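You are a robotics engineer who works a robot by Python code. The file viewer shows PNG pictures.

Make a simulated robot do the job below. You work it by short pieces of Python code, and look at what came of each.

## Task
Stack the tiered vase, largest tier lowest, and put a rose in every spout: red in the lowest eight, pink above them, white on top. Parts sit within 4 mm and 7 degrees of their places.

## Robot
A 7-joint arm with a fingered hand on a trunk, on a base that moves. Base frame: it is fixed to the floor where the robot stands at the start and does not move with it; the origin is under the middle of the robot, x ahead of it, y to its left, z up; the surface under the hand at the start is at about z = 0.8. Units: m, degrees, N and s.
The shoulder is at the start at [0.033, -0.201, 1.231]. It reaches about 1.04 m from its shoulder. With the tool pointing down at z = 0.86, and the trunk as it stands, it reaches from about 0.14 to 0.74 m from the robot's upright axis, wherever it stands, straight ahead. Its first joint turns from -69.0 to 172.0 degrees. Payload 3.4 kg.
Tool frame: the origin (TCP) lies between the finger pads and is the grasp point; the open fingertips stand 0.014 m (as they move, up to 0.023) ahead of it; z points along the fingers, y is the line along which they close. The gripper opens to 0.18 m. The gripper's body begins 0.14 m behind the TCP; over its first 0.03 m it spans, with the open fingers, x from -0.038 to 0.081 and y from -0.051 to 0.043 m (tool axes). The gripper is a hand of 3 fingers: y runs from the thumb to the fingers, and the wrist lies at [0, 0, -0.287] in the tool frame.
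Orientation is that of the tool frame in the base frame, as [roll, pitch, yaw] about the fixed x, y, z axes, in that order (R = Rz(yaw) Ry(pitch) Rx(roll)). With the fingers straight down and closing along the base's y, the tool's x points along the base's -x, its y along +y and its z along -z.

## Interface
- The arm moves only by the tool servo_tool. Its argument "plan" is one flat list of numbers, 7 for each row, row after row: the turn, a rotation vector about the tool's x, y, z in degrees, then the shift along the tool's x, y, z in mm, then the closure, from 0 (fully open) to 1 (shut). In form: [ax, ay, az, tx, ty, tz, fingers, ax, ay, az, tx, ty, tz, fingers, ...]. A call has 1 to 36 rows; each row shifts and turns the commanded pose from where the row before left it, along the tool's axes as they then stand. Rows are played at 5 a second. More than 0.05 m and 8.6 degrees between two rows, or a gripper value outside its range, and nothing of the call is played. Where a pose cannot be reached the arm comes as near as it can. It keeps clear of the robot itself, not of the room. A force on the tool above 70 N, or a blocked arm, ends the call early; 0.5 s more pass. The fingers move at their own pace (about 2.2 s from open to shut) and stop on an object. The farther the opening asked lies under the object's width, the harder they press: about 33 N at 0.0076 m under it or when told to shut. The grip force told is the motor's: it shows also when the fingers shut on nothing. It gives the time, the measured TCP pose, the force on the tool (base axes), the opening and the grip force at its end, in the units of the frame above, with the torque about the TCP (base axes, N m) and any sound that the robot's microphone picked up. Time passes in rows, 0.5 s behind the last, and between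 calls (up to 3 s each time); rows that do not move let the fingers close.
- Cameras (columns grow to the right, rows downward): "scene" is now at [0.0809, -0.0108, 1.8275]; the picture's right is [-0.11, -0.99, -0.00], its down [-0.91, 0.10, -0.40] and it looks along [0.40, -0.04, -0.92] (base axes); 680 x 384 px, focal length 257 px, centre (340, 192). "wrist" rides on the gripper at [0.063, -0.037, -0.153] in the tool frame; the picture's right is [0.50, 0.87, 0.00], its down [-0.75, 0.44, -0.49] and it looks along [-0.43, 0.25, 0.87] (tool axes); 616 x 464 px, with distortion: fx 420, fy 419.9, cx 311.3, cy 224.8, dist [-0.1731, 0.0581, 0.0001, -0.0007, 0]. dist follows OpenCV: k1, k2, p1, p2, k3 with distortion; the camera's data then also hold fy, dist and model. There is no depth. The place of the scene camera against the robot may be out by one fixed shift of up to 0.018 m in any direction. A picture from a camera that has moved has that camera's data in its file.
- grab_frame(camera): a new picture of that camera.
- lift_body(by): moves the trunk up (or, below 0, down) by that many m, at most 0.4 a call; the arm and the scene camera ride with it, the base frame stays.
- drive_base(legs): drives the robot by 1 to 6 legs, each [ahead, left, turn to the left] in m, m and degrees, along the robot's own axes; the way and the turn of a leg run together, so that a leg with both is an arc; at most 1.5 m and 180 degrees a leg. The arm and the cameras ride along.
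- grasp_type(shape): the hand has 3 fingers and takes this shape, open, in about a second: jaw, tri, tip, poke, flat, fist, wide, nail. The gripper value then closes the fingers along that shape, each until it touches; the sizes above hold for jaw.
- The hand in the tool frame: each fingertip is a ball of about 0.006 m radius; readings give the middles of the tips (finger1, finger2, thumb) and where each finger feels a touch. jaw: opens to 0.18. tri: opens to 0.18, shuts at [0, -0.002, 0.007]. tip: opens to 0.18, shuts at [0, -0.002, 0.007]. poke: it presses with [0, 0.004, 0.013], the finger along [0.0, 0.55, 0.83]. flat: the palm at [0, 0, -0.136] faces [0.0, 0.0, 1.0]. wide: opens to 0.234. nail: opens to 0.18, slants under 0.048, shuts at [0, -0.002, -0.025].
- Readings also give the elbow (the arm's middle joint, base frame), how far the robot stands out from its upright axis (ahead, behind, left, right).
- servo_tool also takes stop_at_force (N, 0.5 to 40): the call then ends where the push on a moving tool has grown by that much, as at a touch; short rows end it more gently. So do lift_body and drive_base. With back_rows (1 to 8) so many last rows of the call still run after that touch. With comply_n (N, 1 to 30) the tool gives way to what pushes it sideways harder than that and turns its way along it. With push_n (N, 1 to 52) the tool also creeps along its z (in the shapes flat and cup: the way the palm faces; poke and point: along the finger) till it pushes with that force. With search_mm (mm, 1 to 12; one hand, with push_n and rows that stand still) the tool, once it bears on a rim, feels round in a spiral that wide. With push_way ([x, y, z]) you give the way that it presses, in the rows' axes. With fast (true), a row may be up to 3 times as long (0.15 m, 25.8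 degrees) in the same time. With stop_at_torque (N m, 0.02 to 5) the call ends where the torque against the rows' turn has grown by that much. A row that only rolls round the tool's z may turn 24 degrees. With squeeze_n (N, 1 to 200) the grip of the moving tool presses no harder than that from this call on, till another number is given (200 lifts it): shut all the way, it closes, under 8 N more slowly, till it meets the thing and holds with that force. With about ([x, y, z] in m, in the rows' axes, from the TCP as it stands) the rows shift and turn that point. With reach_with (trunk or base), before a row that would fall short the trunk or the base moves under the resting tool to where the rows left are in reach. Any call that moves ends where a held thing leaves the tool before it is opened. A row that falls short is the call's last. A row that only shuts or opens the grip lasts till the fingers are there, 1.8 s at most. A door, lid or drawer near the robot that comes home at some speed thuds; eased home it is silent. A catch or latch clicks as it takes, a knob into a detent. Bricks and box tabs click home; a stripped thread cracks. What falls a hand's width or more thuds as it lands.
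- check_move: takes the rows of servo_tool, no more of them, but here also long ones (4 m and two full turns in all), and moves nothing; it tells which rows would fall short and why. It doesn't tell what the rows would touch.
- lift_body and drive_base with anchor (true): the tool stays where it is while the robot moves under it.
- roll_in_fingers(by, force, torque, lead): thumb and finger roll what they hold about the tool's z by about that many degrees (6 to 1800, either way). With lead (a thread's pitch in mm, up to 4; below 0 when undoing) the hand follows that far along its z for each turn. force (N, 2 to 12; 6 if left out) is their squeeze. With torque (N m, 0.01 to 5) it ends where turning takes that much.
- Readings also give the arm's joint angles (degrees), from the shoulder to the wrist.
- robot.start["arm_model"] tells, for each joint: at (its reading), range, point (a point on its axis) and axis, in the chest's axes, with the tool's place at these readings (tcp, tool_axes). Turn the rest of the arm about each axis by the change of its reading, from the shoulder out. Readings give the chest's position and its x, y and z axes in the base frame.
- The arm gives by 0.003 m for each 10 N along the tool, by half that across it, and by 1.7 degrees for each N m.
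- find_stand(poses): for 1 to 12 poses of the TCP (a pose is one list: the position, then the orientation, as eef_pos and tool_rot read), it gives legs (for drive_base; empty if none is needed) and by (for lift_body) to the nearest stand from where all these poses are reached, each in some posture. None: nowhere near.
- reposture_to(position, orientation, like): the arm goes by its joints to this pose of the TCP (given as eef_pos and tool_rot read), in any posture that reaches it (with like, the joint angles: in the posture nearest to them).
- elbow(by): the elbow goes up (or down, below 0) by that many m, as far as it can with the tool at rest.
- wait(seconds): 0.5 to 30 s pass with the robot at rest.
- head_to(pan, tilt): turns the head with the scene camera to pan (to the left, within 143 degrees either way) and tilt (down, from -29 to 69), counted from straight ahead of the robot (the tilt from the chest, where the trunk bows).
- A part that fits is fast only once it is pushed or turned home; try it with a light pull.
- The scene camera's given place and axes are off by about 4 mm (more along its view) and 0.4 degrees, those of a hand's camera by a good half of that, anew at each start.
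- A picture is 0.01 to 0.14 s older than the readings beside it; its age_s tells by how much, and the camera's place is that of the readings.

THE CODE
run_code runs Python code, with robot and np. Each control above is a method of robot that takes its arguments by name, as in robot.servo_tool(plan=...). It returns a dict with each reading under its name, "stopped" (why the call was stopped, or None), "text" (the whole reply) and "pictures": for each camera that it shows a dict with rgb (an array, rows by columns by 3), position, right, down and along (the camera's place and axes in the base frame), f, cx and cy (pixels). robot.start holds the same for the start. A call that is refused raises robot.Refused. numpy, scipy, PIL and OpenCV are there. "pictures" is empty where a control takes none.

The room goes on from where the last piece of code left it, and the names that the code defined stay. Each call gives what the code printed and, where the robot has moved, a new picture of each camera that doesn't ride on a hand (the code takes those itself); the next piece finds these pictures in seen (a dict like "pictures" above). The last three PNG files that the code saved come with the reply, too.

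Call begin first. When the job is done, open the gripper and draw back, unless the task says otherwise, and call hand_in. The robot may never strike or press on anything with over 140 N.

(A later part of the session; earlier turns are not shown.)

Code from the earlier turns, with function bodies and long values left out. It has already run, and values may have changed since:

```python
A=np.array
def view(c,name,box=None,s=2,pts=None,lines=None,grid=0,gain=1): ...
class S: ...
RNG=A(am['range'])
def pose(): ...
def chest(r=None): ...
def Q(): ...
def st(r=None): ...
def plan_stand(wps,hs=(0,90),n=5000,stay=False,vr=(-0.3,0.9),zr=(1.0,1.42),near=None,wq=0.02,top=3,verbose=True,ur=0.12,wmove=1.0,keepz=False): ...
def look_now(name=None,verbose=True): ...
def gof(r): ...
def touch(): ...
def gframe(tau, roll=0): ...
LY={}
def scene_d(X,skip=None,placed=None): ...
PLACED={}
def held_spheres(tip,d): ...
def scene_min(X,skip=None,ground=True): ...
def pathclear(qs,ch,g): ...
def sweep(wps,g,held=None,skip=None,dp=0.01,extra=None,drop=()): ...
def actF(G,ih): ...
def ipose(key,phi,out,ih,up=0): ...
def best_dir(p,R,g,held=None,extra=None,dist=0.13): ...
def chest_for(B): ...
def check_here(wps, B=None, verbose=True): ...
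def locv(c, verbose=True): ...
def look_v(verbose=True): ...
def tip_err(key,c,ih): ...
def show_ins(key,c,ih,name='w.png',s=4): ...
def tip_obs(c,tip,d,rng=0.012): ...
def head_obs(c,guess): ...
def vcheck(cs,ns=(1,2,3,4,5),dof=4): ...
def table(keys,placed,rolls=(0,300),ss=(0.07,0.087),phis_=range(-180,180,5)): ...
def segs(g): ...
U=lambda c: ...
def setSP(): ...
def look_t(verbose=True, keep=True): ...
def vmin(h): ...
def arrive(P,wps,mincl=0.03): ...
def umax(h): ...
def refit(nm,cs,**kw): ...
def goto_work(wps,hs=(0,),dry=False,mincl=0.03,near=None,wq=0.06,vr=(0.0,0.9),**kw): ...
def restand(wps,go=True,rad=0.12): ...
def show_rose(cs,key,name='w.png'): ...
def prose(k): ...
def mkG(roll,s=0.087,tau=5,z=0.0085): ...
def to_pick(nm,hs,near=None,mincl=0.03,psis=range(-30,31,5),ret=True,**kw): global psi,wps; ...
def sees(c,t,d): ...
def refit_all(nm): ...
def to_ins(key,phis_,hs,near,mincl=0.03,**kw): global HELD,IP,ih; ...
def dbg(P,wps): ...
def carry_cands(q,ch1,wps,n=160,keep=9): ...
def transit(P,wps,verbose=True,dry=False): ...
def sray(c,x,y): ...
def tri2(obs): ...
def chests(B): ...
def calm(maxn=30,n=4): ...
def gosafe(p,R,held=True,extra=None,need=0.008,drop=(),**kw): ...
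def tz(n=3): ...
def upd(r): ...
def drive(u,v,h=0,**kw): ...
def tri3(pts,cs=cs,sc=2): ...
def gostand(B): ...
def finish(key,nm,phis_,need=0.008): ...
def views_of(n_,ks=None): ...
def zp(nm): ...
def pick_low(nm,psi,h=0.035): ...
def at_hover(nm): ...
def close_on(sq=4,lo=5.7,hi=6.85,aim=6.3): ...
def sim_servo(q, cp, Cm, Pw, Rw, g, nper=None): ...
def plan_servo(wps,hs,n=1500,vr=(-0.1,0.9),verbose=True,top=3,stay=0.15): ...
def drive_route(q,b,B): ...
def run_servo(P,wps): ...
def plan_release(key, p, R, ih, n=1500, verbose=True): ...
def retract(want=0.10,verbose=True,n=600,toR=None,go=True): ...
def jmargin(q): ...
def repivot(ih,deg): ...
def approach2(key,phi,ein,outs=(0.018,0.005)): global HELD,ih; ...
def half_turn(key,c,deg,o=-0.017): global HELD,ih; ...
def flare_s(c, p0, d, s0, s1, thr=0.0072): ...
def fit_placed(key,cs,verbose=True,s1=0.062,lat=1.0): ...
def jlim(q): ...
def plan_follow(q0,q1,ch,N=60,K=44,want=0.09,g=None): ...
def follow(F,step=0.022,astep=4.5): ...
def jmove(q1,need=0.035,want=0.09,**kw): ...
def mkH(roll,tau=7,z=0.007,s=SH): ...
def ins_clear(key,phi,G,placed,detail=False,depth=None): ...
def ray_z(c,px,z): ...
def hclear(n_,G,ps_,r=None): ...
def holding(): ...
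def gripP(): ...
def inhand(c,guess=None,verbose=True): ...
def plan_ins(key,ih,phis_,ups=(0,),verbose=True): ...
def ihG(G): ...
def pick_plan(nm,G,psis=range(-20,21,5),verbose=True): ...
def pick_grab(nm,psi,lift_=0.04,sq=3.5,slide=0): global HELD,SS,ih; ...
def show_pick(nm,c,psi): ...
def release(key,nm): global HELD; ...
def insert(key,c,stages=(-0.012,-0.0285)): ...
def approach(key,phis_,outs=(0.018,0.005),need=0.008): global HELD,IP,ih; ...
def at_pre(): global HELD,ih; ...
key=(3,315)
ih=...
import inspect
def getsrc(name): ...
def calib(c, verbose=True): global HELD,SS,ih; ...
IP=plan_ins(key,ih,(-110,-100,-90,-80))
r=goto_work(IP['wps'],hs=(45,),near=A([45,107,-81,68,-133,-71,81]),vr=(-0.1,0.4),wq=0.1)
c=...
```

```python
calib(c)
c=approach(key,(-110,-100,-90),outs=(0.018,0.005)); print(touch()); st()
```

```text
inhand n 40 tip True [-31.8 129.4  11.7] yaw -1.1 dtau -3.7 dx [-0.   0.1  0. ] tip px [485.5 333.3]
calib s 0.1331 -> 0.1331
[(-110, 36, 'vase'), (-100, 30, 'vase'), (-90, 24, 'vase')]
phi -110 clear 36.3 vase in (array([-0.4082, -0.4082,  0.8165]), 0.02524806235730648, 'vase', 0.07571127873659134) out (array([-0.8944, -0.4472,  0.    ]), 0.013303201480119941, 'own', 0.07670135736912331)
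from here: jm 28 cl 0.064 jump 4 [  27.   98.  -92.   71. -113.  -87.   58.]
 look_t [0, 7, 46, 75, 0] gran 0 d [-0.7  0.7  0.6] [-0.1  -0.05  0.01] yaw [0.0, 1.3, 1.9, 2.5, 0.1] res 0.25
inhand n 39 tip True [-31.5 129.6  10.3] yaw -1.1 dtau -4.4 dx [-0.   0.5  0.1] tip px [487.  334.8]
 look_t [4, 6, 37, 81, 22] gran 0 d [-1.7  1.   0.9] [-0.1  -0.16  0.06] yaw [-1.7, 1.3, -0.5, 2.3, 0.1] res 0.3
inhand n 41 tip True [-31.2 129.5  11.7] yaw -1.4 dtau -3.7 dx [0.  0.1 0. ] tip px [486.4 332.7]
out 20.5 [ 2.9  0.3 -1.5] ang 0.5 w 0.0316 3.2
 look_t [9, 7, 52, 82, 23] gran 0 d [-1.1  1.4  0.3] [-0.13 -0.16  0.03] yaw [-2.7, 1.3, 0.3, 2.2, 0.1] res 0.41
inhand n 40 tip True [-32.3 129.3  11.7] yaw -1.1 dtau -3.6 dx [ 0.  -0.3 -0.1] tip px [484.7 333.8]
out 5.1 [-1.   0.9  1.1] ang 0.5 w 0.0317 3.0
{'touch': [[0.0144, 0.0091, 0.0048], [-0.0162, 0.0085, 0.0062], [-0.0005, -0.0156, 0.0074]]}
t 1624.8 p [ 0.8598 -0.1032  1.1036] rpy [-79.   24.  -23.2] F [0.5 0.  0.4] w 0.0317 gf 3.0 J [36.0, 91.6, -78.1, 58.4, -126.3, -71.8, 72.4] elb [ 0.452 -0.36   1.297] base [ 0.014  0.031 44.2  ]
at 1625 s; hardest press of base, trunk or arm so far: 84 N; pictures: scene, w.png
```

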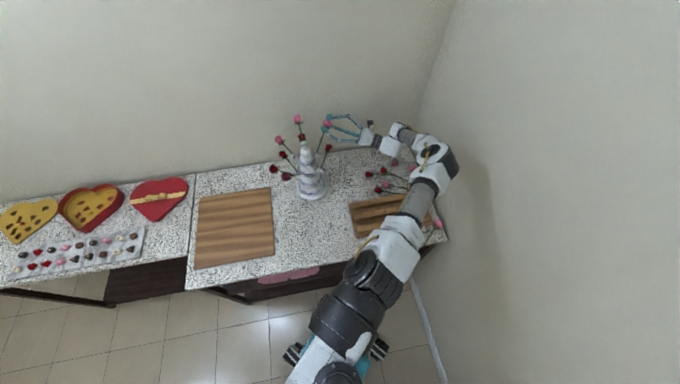

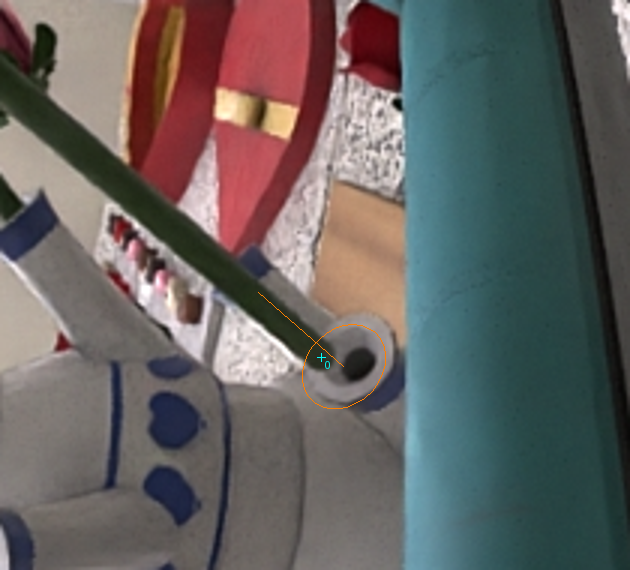

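```python
print(getsrc('look_t')); print(getsrc('tip_err'))
ok=insert(key,c); c=S.c; view(c,'w1.png',s=1.5,gain=1.3); print('seated',ok,touch())
i2=inhand(c,ih)
```

```text
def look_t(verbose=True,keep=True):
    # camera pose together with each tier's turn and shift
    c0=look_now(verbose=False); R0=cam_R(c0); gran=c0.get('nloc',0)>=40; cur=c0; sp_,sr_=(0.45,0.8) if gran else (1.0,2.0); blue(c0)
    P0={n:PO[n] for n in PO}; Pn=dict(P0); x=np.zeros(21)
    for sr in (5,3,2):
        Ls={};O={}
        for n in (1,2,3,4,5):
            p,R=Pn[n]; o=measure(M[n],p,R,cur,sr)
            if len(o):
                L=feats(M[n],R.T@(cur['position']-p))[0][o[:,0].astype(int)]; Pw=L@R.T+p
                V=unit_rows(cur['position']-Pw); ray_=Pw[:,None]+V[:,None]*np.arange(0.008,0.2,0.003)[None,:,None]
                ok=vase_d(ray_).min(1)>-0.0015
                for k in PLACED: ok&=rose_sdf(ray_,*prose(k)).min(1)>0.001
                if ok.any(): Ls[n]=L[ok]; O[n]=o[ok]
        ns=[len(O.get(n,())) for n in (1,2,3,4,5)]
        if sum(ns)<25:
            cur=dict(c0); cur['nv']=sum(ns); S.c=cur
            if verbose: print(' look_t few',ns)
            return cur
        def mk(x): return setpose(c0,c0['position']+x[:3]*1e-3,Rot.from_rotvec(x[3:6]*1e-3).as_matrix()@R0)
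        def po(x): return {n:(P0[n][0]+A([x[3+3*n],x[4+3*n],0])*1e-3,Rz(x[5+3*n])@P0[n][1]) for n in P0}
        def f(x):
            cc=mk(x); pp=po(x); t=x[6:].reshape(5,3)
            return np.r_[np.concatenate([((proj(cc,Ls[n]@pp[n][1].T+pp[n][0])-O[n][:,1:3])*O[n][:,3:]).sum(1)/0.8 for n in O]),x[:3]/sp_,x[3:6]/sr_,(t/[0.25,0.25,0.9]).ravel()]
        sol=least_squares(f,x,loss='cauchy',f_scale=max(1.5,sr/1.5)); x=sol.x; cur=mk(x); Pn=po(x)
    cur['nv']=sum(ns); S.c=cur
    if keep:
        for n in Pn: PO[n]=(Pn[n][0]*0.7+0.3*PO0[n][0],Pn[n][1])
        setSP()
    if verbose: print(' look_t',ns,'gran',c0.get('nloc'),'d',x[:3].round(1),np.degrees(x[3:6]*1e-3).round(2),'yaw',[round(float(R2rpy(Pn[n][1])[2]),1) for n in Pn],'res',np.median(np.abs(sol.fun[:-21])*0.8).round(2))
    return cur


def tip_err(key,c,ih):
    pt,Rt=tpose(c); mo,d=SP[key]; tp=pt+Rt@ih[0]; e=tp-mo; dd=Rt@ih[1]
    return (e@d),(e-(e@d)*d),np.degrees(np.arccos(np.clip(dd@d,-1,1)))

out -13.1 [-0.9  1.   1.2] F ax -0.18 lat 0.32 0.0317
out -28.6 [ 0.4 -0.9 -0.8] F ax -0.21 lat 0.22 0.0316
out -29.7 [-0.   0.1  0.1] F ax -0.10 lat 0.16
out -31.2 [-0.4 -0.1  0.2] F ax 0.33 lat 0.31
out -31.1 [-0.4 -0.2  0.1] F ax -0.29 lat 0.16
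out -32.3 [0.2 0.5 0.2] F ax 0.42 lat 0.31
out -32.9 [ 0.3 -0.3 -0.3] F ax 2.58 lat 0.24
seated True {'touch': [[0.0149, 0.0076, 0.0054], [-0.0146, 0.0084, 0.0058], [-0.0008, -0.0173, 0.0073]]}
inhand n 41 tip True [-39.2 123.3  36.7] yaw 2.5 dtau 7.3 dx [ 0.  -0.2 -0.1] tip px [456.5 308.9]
at 1640 s; hardest press of base, trunk or arm so far: 84 N; pictures: scene, w1.png
```

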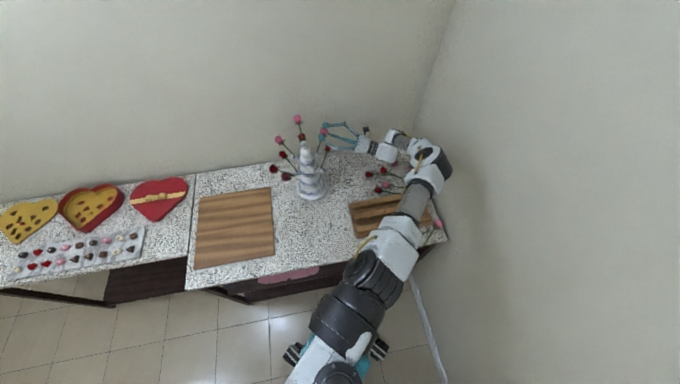

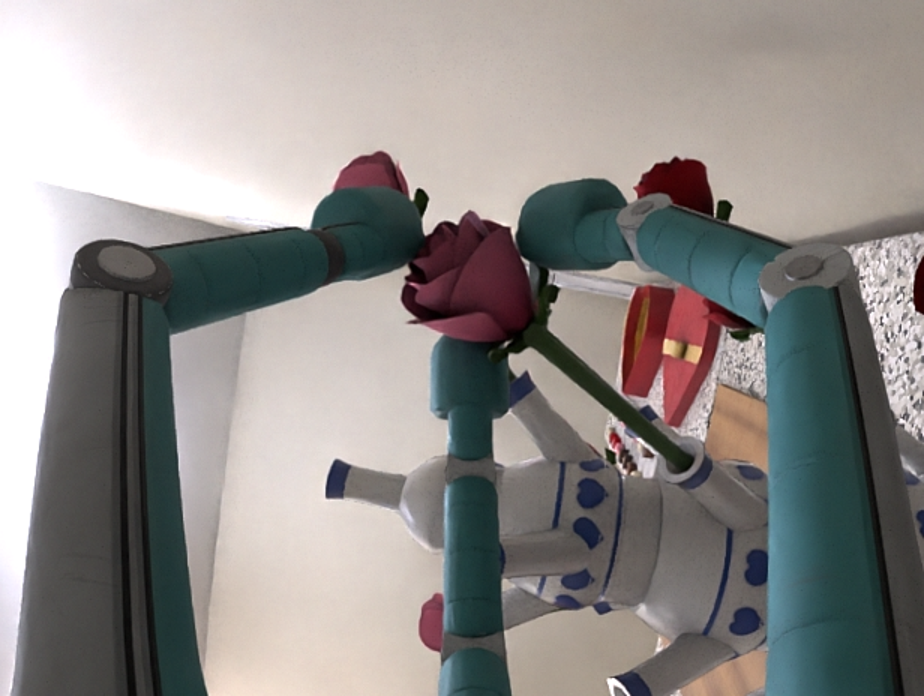

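```python
c=release(key,'P5'); st(); show_rose(S.c,key,'w2.png'); view(S.c1,'w1.png',s=1.5,gain=1.3)
```

```text
back (0.03466562094831467, 'vase')
(3, 315) n [14] off [0.1 1. ] side -0.2 sag -1.1 flare [None]
leave (array([-0.8944, -0.4472,  0.    ]), 0.012872926675368473, (3, 315), 0.07804014329169856)
 look_t [4, 57, 52, 63, 22] gran 0 d [-0.1  0.3  0.3] [-0.26  0.03  0.02] yaw [0.4, 1.1, 2.2, 1.4, 0.2] res 0.26
(3, 315) n [25, 27] off [-1.6  1.5] side -7.6 sag 4.3 flare [np.float64(62.0), np.float64(80.0)]
t 1647.2 p [ 0.7429 -0.154   1.0682] rpy [-78.7  23.2 -21. ] F [ 0.1 -0.3  0.3] w 0.0471 gf 0.1 J [23.4, 98.0, -88.5, 69.7, -113.6, -88.2, 58.0] elb [ 0.438 -0.379  1.33 ] base [ 0.014  0.031 44.2  ]
at 1647 s; hardest press of base, trunk or arm so far: 84 N; pictures: scene, w2.png, w1.png
```

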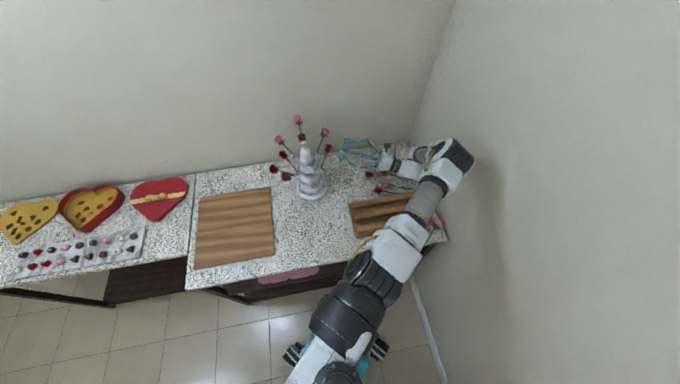

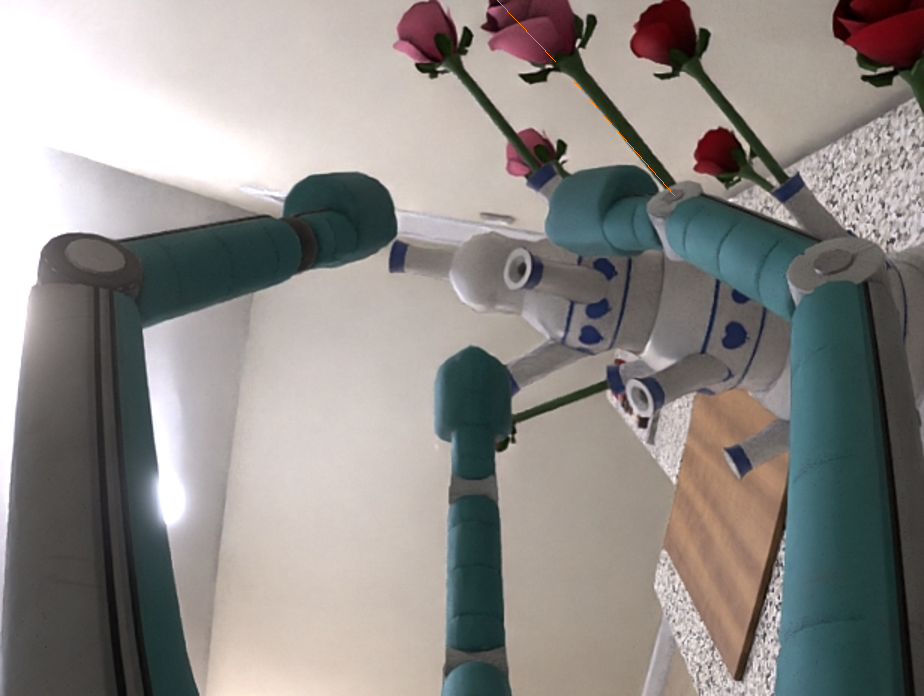

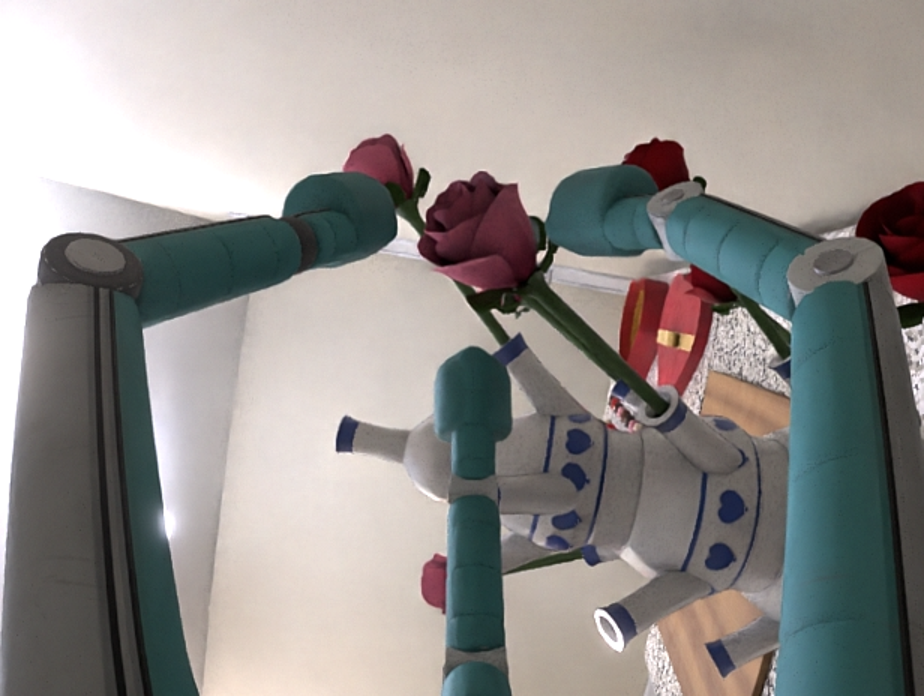

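```python
code='''
def mkH(roll,tau=7,z=0.005,s=0.1315):
    return dict(F=gframe(tau,roll),s=s,P=A([0,0,z]),g=gof(0.0215),roll=roll,head=True)
'''
exec(code); open('lib2.py','a').write(code)
key=(2,270); nm='R5'
for roll in (15,285):
    G=mkH(roll); psi,wps=pick_plan(nm,G,range(-30,31,5))
    P=plan_stand(wps,hs=(45,),keepz=True,near=Q(),top=2,wq=0.02,vr=(-0.1,0.4))
    IP=plan_ins(key,ihG(G),range(-130,-49,10))
    P=plan_stand(IP['wps'],hs=(45,),keepz=True,near=P['q'],top=2,wq=0.02,vr=(-0.1,0.4))
print(getsrc('pick_low')); print(getsrc('pick_clear'))
```

```text
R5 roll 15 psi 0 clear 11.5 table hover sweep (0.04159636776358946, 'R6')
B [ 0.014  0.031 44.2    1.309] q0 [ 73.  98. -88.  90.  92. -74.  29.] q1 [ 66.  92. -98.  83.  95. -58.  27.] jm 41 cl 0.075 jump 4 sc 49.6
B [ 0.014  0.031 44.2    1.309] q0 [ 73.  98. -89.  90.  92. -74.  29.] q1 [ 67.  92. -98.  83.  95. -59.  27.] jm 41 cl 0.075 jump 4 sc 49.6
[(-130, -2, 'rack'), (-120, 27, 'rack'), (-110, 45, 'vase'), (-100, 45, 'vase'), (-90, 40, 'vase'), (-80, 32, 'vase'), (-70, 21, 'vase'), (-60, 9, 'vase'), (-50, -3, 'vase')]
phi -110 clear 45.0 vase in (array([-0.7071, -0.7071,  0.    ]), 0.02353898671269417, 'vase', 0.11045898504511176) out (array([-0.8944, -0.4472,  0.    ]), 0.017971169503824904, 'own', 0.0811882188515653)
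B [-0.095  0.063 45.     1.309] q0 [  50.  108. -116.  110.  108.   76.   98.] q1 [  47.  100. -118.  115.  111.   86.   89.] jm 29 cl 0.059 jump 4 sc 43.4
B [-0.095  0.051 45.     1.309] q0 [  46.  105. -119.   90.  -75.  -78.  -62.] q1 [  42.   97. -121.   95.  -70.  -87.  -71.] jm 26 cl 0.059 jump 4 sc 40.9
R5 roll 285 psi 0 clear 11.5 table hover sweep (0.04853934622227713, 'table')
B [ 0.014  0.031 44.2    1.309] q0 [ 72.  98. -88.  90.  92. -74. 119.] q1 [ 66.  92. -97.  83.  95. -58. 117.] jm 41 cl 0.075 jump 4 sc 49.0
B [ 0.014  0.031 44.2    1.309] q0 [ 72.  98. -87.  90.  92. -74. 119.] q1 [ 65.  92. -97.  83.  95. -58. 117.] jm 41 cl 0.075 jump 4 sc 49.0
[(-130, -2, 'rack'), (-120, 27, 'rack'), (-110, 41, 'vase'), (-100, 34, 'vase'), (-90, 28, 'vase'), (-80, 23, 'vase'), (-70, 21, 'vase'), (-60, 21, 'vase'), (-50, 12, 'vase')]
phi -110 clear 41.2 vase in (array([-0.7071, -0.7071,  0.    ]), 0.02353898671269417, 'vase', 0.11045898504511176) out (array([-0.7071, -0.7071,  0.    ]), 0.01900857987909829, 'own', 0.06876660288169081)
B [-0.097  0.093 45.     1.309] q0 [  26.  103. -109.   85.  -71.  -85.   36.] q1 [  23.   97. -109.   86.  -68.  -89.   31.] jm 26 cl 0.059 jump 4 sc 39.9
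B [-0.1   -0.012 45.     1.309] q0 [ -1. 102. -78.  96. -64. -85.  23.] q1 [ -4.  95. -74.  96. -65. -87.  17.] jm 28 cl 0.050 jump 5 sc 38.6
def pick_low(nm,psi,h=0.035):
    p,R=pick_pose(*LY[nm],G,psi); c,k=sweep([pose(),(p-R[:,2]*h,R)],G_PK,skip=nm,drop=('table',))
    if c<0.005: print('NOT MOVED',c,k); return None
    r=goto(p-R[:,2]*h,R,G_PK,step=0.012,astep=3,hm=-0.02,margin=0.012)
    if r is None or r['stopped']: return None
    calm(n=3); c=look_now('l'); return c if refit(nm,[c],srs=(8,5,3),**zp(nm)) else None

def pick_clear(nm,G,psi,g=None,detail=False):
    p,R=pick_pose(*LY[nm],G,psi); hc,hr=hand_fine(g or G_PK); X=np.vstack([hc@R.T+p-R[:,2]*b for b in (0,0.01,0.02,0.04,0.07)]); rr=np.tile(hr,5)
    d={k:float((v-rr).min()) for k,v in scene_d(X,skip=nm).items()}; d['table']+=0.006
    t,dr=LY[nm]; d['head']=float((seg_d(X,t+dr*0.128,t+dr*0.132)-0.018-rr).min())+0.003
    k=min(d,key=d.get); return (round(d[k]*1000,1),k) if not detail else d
at 1647 s; hardest press of base, trunk or arm so far: 84 N; pictures: none, as the robot has not moved
```

```python
G=mkH(285)
if pose()[0][0]>0.62: retract()
c=to_pick(nm,(45,),near=A([66,95,-88,85,92,-70,115]),wq=0.05,vr=(-0.1,0.4),ret=False); st()
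```

```text
retract [-0.17  0.13  0.05] [-8. 27.  5.] sweep 0.063 end 0.090 drive 0.090 [  17.  124.  -79.  119. -115.  -61.   62.]
R5 roll 285 psi 0 clear 11.5 table hover sweep (0.04853934622227713, 'table')
B [ 0.014  0.031 44.2    1.309] q [ 67.  99. -83.  90.  93. -73. 119.] [ 60.  92. -93.  83.  95. -58. 117.] jm 42 cl 0.076
transit via [-0.18  0.15 44.2 ] [ 0.02  0.01  0.09 -0.  ] [ 72.  98. -74.  87.  92. -88. 118.] clearance 0.104  drive 0.078
 follow: cl 0.105 jm 23 dev 0 jump 6 [ 72.  98. -74.  87.  92. -88. 118.]
from here: jm 27 cl 0.074 jump 4 [ 57.  92. -89.  84.  95. -59. 118.]
t 1685.4 p [ 0.7602 -0.2806  0.9329] rpy [179.4   0.1   6.8] F [-0.7  0.4  0.4] w 0.0471 gf 0.1 J [61.6, 100.3, -78.5, 91.6, 93.8, -73.0, 119.0] elb [ 0.42  -0.388  1.325] base [ 0.018  0.031 44.5  ] 
loc n 210 d [-1.   1.4  0. ] [ 0.   -0.07 -0.08] res px 0.07
stem n [34] tips [True] tip [ 742.1 -406.9  802.7] az 81.5 slope 6.4 res 0.17 dia 4.7
R5 shift 6.1 mm, 0.2 deg
loc n 161 d [-0.4  1.1  1.6] [-0.02 -0.07  0.01] res px 0.09
stem n [36] tips [True] tip [ 741.3 -410.   802.7] az 81.4 slope 6.4 res 0.14 dia 4.8
R5 shift 3.2 mm, 0.2 deg
{'table': 14.5, 'head': 5.2}
t 1689.9 p [ 0.7609 -0.2788  0.8564] rpy [179.5   0.1   6.4] F [ 0.3 -0.3  0.1] w 0.0459 gf 0.2 J [56.6, 95.5, -83.7, 87.4, 93.9, -62.9, 119.4] elb [ 0.44  -0.371  1.31 ] base [ 0.018  0.031 44.5  ]
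at 1690 s; hardest press of base, trunk or arm so far: 84 N; pictures: scene, w.png
```

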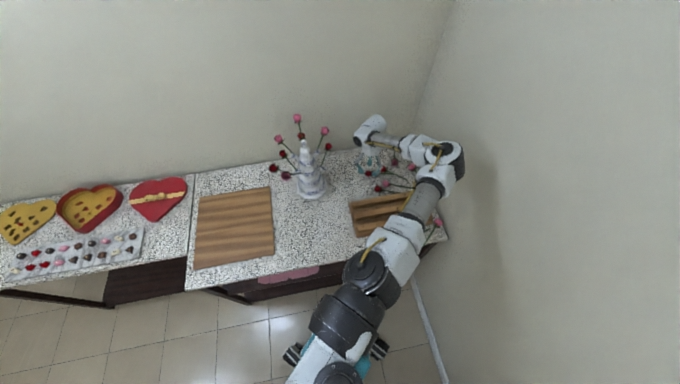

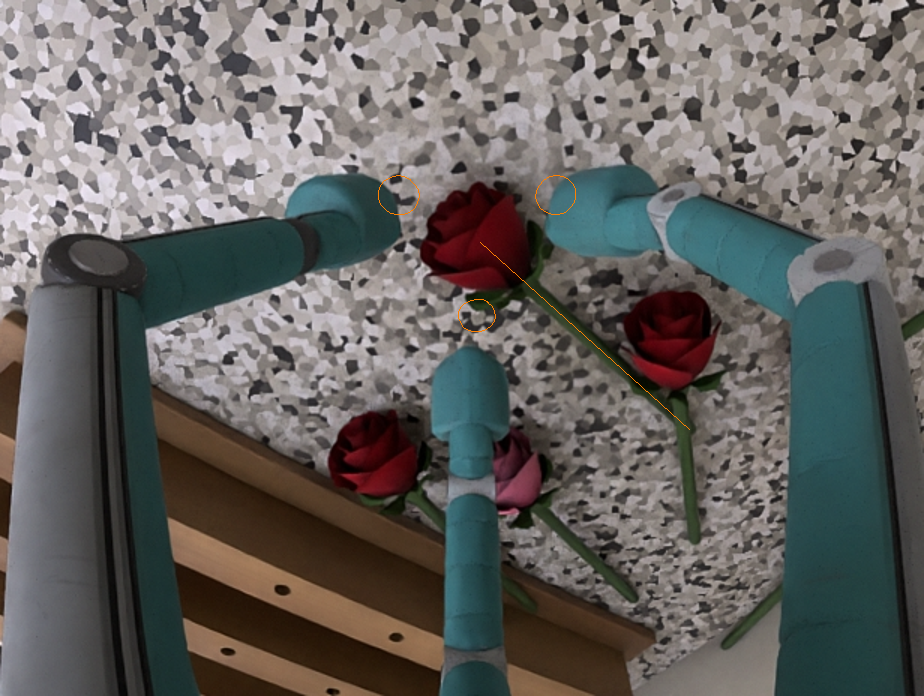

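```python
print(flare_s(c,*LY[nm],0.09,0.12), LY[nm]); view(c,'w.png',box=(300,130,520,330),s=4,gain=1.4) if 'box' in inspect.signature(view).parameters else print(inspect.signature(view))
```

```text
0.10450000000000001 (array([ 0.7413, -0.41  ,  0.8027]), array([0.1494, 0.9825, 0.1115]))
at 1690 s; hardest press of base, trunk or arm so far: 84 N; pictures: w.png
```

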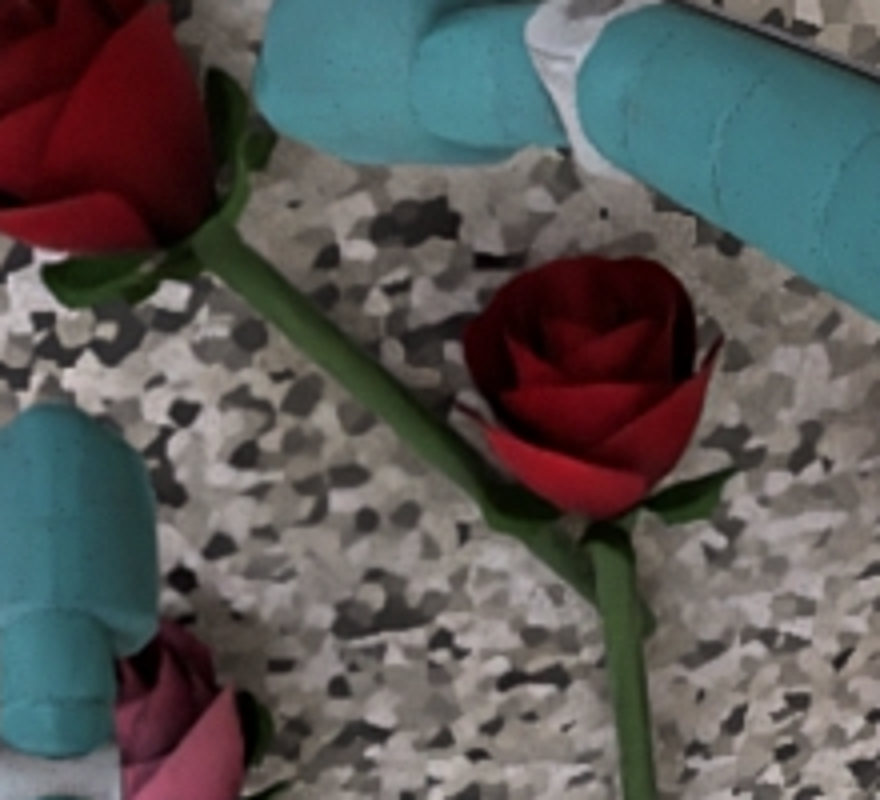

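```python
t_,d_=LY[nm]; LY[nm]=(t_-d_*0.002,d_)
ok=pick_grab(nm,psi,lift_=0.04,sq=3.5,slide=A([0.001,0.06,0])); print(ok); st()
if ok: calib(S.pk)
view(S.pk,'w.png',s=1.5,gain=1.3)
```

```text
at head [-0.3  0.   0.6] [-0.02  0.06 -0.07]
 grasp z 6.69 contacts 3.0 w 0.0304 gf 3.2 {'touch': [[0.0149, 0.0093, 0.0058], [-0.0161, 0.0094, 0.0059], [-0.001, -0.0151, 0.0081]]} [[18.9, 11.9, 6.6], [-19.6, 11.2, 7.4], [-0.8, -21.1, 7.2]]
stem n [35] tips [True] tip [ 739.5 -415.3  802.4] az 81.0 slope 6.4 res 0.24 dia 4.9
s 0.1350 centre [-0.1 -0.   5.2]
inhand n 39 tip True [-31.6 130.9  15. ] yaw -1.4 dtau -2.9 dx [0.  0.1 0. ] tip px [485.7 329.8]
w 0.0303 {'touch': [[0.0159, 0.0099, 0.0066], [-0.0158, 0.0083, 0.0063], [-0.0003, -0.0157, 0.0083]]}
True
t 1703.2 p [ 0.7617 -0.2236  0.8654] rpy [179.4   0.3   6.7] F [-0.7  0.5  0.3] w 0.0303 gf 3.8 J [56.8, 92.9, -80.3, 91.0, 90.5, -66.3, 126.0] elb [ 0.448 -0.363  1.303] base [ 0.018  0.031 44.5  ] 
inhand n 39 tip True [-31.1 130.   14.1] yaw -1.5 dtau -3.2 dx [0.  0.1 0. ] tip px [485.7 329.9]
calib s 0.1350 -> 0.1340
at 1703 s; hardest press of base, trunk or arm so far: 84 N; pictures: scene, w.png
```

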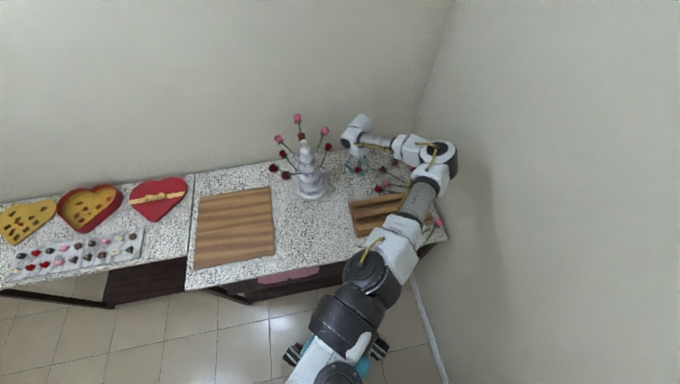

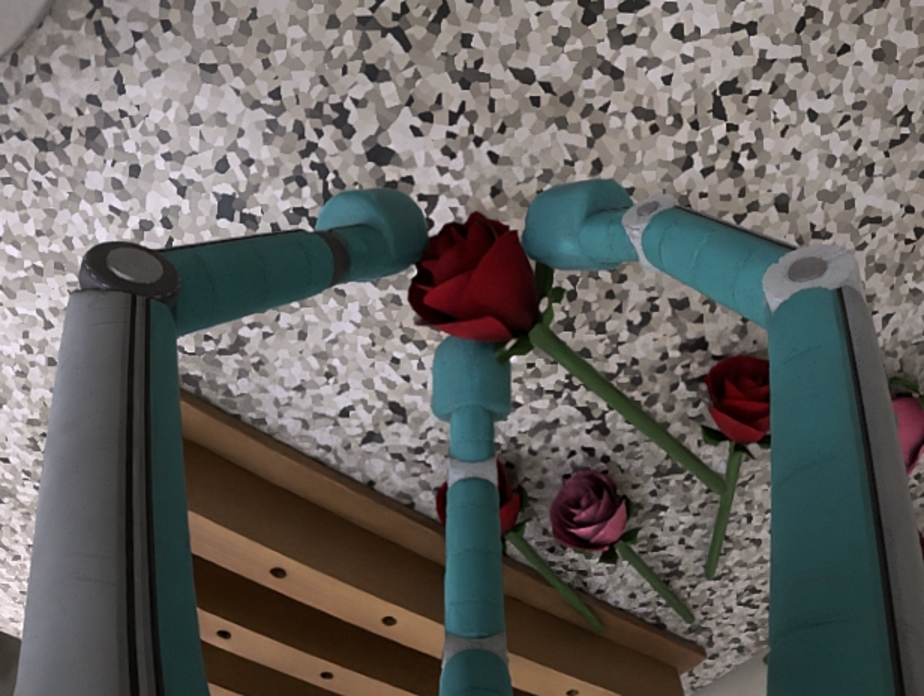

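```python
p,R=pose(); r=gosafe(p+A([-0.01,0,0.10]),R,need=-0.01); c=look_now(verbose=False); i2=inhand(c,ih); print(holding())
if i2 is not None: ih=i2; calib(c)
c=to_ins(key,(-120,-110,-100,-90),(45,),near=A([26,103,-109,85,-71,-85,36]),vr=(-0.1,0.4),wq=0.03)
if c is not None: calib(c)
```

```text
inhand n 39 tip True [-34.  129.   17.2] yaw -0.2 dtau -1.9 dx [-0.   0.1  0. ] tip px [479.2 328.8]
True
inhand n 39 tip True [-34.3 129.5  17.6] yaw -0.2 dtau -1.7 dx [-0.   0.1  0. ] tip px [479.3 328.8]
calib s 0.1340 -> 0.1345
phi -100 clear 35.4 [-0.71 -0.71  0.  ] [-0.89 -0.45  0.  ]
retract [-0.17  0.16  0.14] [23. 11. 47.] sweep 0.074 end 0.066 drive 0.066 [ 74. 102. -60. 116. 123. -95.  99.]
B [-0.102  0.111 45.     1.296] q [  36.  110. -112.   94.  -67.  -74.   30.] [  33.  104. -113.  102.  -63.  -83.   20.] jm 32 cl 0.085
transit via [-0.1   0.11 44.5 ] [  0.02  -0.02   0.04 -26.7 ] [  41.  111. -105.  110.  -34.  -79.    2.] clearance 0.09  drive 0.065
 follow: cl 0.096 jm 20 dev 29 jump 4 [ 13. 112. -87. 111. -29. -84.  12.]
from here: jm 25 cl 0.088 jump 8 [  6. 102. -93. 101. -58. -90.  24.]
t 1731.7 p [ 0.6724 -0.248   1.0503] rpy [-87.6  24.3 -77.1] F [-0.3  0.1 -1.3] w 0.0304 gf 3.6 J [7.8, 108.3, -94.0, 94.1, -59.7, -82.3, 34.6] elb [ 0.306 -0.292  1.394] base [-0.107  0.111 44.4  ] 
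 look_t [44, 82, 88, 72, 23] gran 48 d [0.2 0.3 0.2] [-0.05  0.   -0.  ] yaw [0.0, 1.1, 2.8, 1.9, 0.2] res 0.3
inhand n 41 tip True [-32.1 130.4  12.1] yaw -1.3 dtau -4.1 dx [ 0.  -0.1 -0. ] tip px [486.3 333.7]
0.0305 3.6 {'touch': [[0.0149, 0.0088, 0.0061], [-0.0151, 0.0087, 0.006], [-0.0005, -0.0161, 0.0081]]}
inhand n 41 tip True [-31.8 130.   11.7] yaw -1.3 dtau -4.2 dx [ 0.  -0.2 -0.1] tip px [486.2 333.6]
calib s 0.1345 -> 0.1340
at 1733 s; hardest press of base, trunk or arm so far: 84 N; pictures: scene, w.png
```

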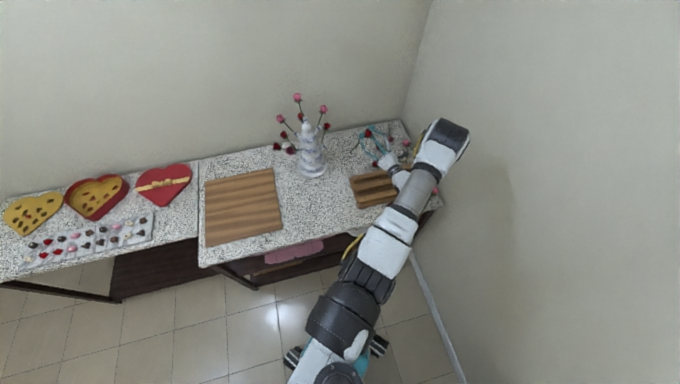

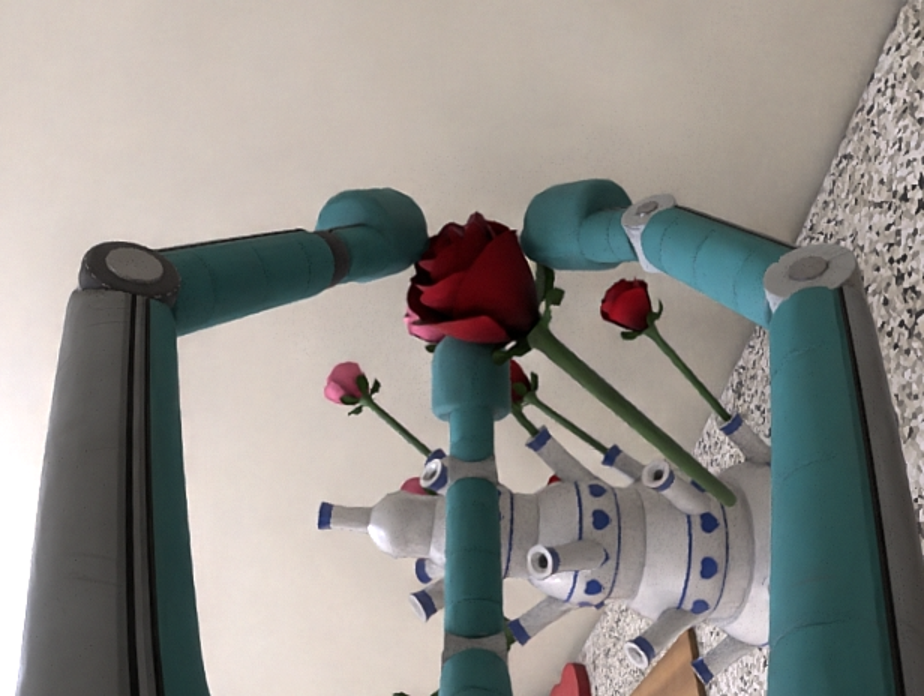

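```python
c=finish(key,nm,(-110,-100,-90)); print(PLACED)
```

```text
[(-110, 40, 'vase'), (-100, 33, 'vase'), (-90, 26, 'vase')]
phi -110 clear 40.5 vase in (array([-0.7071, -0.7071,  0.    ]), 0.02365013074874878, 'vase', 0.09558237684785517) out (array([-0.8944, -0.4472,  0.    ]), 0.018353263398730748, 'own', 0.07148243255081974)
from here: jm 20 cl 0.042 jump 6 [  6.  96. -93.  88. -64. -95.  29.]
goto error [ 0.0033  0.0028 -0.0013] 0.22161814200939356
 look_t [0, 36, 85, 35, 25] gran 0 d [-0.9 -0.3  0.6] [-0.21 -0.03  0.05] yaw [0.0, 1.1, 2.7, 1.8, 0.2] res 0.27
inhand n 41 tip True [-31.8 130.   11.3] yaw -1.3 dtau -4.4 dx [-0.   0.1  0. ] tip px [486.6 334. ]
 look_t [4, 26, 72, 42, 22] gran 0 d [-0.5 -0.2  1.4] [-0.33  0.06  0.04] yaw [0.0, -1.2, 2.4, 1.9, 0.2] res 0.29
inhand n 39 tip True [-31.6 130.1  10.7] yaw -1.3 dtau -4.7 dx [-0.   0.3  0.1] tip px [487.2 334.6]
out 21.0 [ 2.2 -1.7 -1.4] ang 1.8 w 0.0305 3.6
 look_t [1, 30, 67, 69, 25] gran 0 d [-1.5 -1.1  0.6] [-0.38  0.06  0.03] yaw [0.0, -1.2, 2.6, 1.8, 0.2] res 0.29
inhand n 41 tip True [-31.7 130.   11.3] yaw -1.3 dtau -4.4 dx [-0. -0. -0.] tip px [486.7 334. ]
out 5.5 [-0.9 -0.2 -0.2] ang 0.3 w 0.0305 3.5
{'touch': [[0.0148, 0.0092, 0.0065], [-0.0161, 0.0088, 0.0061], [-0.0015, -0.0156, 0.0081]]}
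out -13.8 [-0.9  2.2  1.8] F ax -0.24 lat 0.10 0.0306
out -29.4 [-1.  -0.2 -0.1] F ax 0.14 lat 0.36 0.0307
out -30.7 [ 0.1 -0.  -0. ] F ax 0.10 lat 0.21
out -31.6 [-0.1 -0.3 -0.3] F ax 0.18 lat 0.51
out -33.0 [ 0.  -0.1 -0.1] F ax -0.31 lat 0.61
out -33.0 [ 0.  -0.1 -0.1] F ax -0.01 lat 0.21
out -34.0 [0.2 0.2 0.1] F ax 1.95 lat 0.25
seated True
back (0.038391983066082, 'vase')
(2, 270) n [18] off [-0.2  0.6] side -0.2 sag -1.1 flare [None]
leave (array([-0.8944, -0.4472,  0.    ]), 0.01639880042929041, (2, 270), 0.07031758722235942)
 look_t [69, 92, 76, 58, 23] gran 32 d [-0.1  0.1  0.6] [-0.13 -0.05  0.02] yaw [0.2, 1.2, 2.4, 1.9, 0.2] res 0.24
(2, 270) n [27, 27] off [-0.2  0.5] side -13.4 sag 8.8 flare [np.float64(79.5), None]
t 1762.1 p [ 0.6336 -0.1872  1.0026] rpy [-78.4  24.  -66.7] F [-0.4  0.3  0.5] w 0.0479 gf 0.0 J [4.3, 95.6, -91.5, 88.9, -63.6, -96.1, 29.2] elb [ 0.323 -0.292  1.307] base [-0.107  0.111 44.4  ] 
{(3, 135): 'P1', (2, 90): 'R3', (1, 45): 'R2', (4, 0): 'P2', (2, 0): 'R4', (3, 45): 'P3', (1, 315): 'R1', (3, 315): 'P5', (2, 270): 'R5'}
at 1762 s; hardest press of base, trunk or arm so far: 84 N; pictures: scene, w0.png, w1.png, w2.png
```

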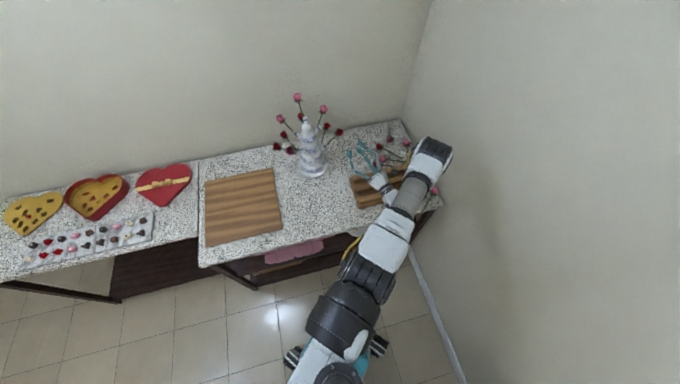

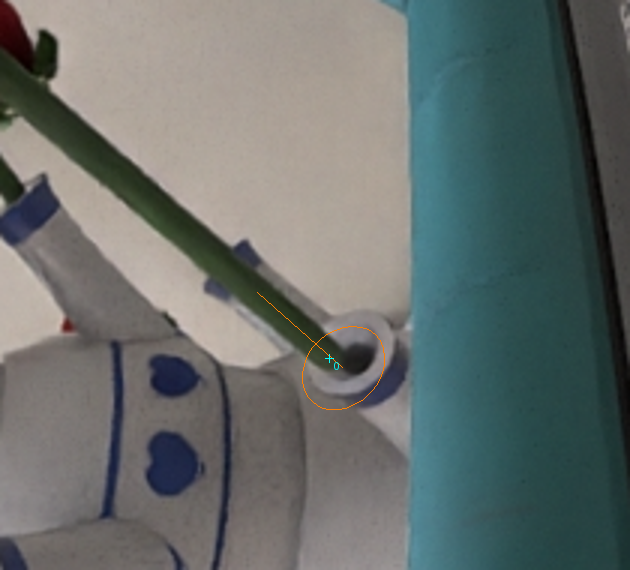

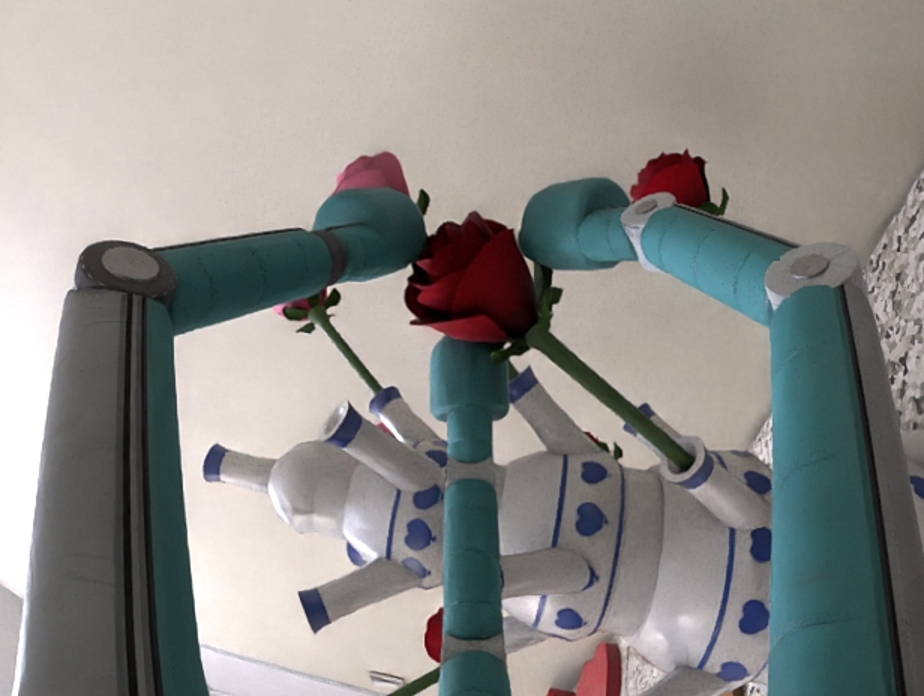

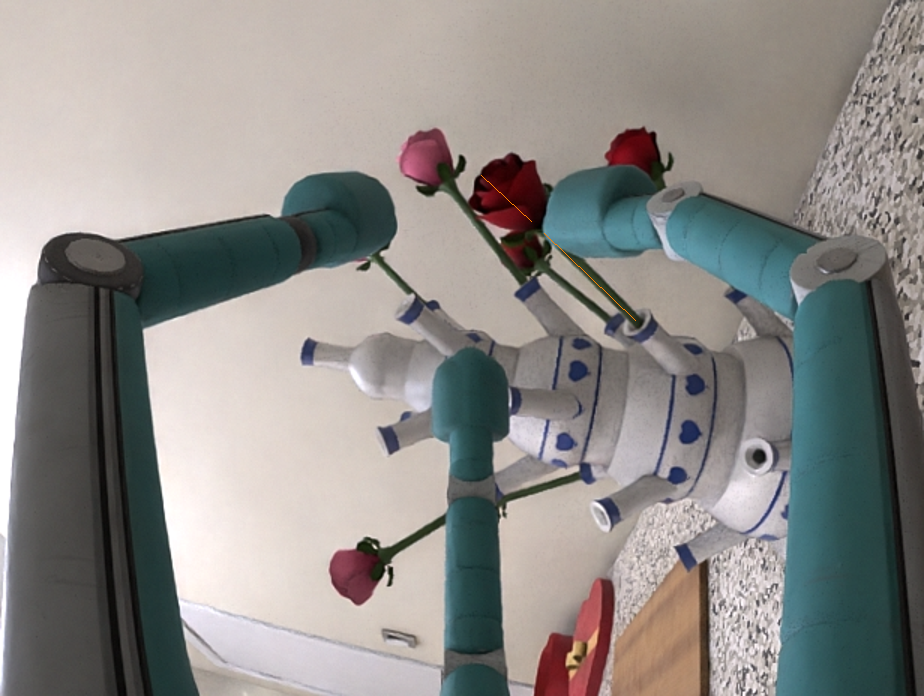

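```python
code='''
def preview(nm,key,phis_,hs=(30,45,60),rolls=(15,285),psis=range(-30,31,5),vr=(-0.1,0.7),hp=(45,)):
    for roll in rolls:
        G=mkH(roll)
        if nm:
            psi,wps=pick_plan(nm,G,psis); P=plan_stand(wps,hs=hp,keepz=True,near=Q(),top=1,wq=0.02,vr=vr)
        if key:
            IP=plan_ins(key,ihG(G),phis_)
            P=plan_stand(IP['wps'],hs=hs,keepz=True,near=Q(),top=2,wq=0.01,vr=vr)
'''
exec(code); open('lib2.py','a').write(code)
key=(1,225); nm='R6'
preview(nm,key,list(range(-120,-49,10))+list(range(70,121,10)))
```

```text
R6 roll 15 psi 0 clear 11.2 P6 hover sweep (0.03442325164532533, 'P6')
B [ 0.001  0.105 45.     1.303] q0 [ 66.  98. -86.  64. 102. -74.  30.] q1 [ 60.  89. -98.  53. 115. -60.  24.] jm 41 cl 0.123 jump 4 sc 48.0
[(-120, 11, 'table'), (-110, 41, 'table'), (-100, 45, 'vase'), (-90, 43, 'vase'), (-80, 35, 'vase'), (-70, 24, 'vase'), (-60, 11, 'vase'), (-50, -1, '(3, 135)'), (70, -18, '(2, 270)'), (80, -1, '(2, 270)'), (90, 13, '(2, 270)'), (100, 26, '(2, 270)'), (110, 8, 'R6'), (120, -11, 'R6')]
phi -100 clear 45.2 vase in (array([-0.6667, -0.6667,  0.3333]), 0.02782510828971863, 'vase', 0.08180103970202543) out (array([-0.8944,  0.4472,  0.    ]), 0.019383562508047774, 'own', 0.06972924402118647)
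B [-0.091  0.686 30.     1.303] q0 [-14.  93. -94.  52. -29. -63. -30.] q1 [ -9.  93. -86.  79. -27. -81. -54.] jm 34 cl 0.074 jump 7 sc 49.7
B [-0.073  0.684 30.     1.303] q0 [  -6.   94. -104.   55.  -28.  -66.  -29.] q1 [ -1.  93. -96.  81. -27. -84. -53.] jm 31 cl 0.074 jump 6 sc 48.9
R6 roll 285 psi 0 clear 11.7 table hover sweep (0.03521146090428851, 'P6')
B [ 0.017 -0.005 45.     1.303] q0 [  9. 104. -52.  62. -54.  61. -69.] q1 [  6.  92. -49.  54. -60.  57. -69.] jm 43 cl 0.072 jump 4 sc 46.6
[(-120, 11, 'table'), (-110, 41, 'table'), (-100, 37, 'vase'), (-90, 30, 'vase'), (-80, 24, 'vase'), (-70, 22, 'vase'), (-60, 24, 'vase'), (-50, -1, '(3, 135)'), (70, -23, '(2, 270)'), (80, -15, '(2, 270)'), (90, -4, '(2, 270)'), (100, 8, '(2, 270)'), (110, 8, 'R6'), (120, -11, 'R6')]
phi -100 clear 37.0 vase in (array([-0.6667, -0.6667,  0.3333]), 0.02782510828971863, 'vase', 0.08180103970202532) out (array([-1.,  0.,  0.]), 0.02008363737608419, 'own', 0.08087910316089561)
B [-0.088  0.644 30.     1.303] q0 [   4.   97. -105.   63.  -31.  -67.   52.] q1 [   4.   93. -101.   80.  -28.  -83.   37.] jm 32 cl 0.074 jump 8 sc 50.4
B [-0.088  0.645 30.     1.303] q0 [-10.  97. -94.  64. -29. -68.  53.] q1 [ -9.  93. -88.  80. -27. -83.  37.] jm 32 cl 0.074 jump 8 sc 50.4
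at 1762 s; hardest press of base, trunk or arm so far: 84 N; pictures: none, as the robot has not moved
```

```python
G=mkH(285)
if pose()[0][0]>0.62: retract()
c=to_pick(nm,(45,),near=A([60,98,-84,64,102,-74,120]),wq=0.05,vr=(-0.1,0.4),ret=False); st()
if c is not None: print('flare',flare_s(c,*LY[nm],0.09,0.12))
```

```text
retract [-0.06 -0.09 -0.  ] [-1. 26. -9.] sweep 0.059 end 0.107 drive 0.107 [ -2. 114. -99. 107. -60. -82.  42.]
R6 roll 285 psi 0 clear 11.7 table hover sweep (0.03521146090428851, 'P6')
B [-0.007  0.109 45.     1.302] q [ 61.  97. -81.  60. 103. -74. 118.] [ 54.  87. -91.  49. 115. -61. 111.] jm 41 cl 0.123
transit via [-0.08  0.2  44.4 ] [-0.14  0.05  0.08 -8.34] [ 60. 123. -77. 105. 102. -74. 147.] clearance 0.093  drive 0.095
 follow: cl 0.092 jm 24 dev 10 jump 4 [ 71. 122. -81. 106.  98. -80. 148.]
from here: jm 24 cl 0.086 jump 10 [ 61.  87. -98.  48. 116. -61. 111.]
t 1797.1 p [ 0.7709 -0.3601  0.9299] rpy [179.6   0.  -21. ] F [ 0.4  0.1 -0.5] w 0.0479 gf 0.0 J [67.0, 96.8, -85.0, 61.9, 100.8, -74.9, 119.2] elb [ 0.407 -0.305  1.311] base [-0.011  0.108 44.1  ] 
loc n 143 d [-1.6  1.3 -0.6] [ 0.04 -0.08  0.04] res px 0.07
stem not seen
t 1798.8 p [ 0.7708 -0.3602  0.9299] rpy [179.6   0.  -21. ] F [0.3 0.3 0.5] w 0.0451 gf 0.0 J [67.0, 96.8, -85.0, 61.9, 100.8, -74.9, 119.2] elb [ 0.407 -0.305  1.311] base [-0.011  0.108 44.1  ]
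at 1799 s; hardest press of base, trunk or arm so far: 84 N; pictures: scene, w.png
```

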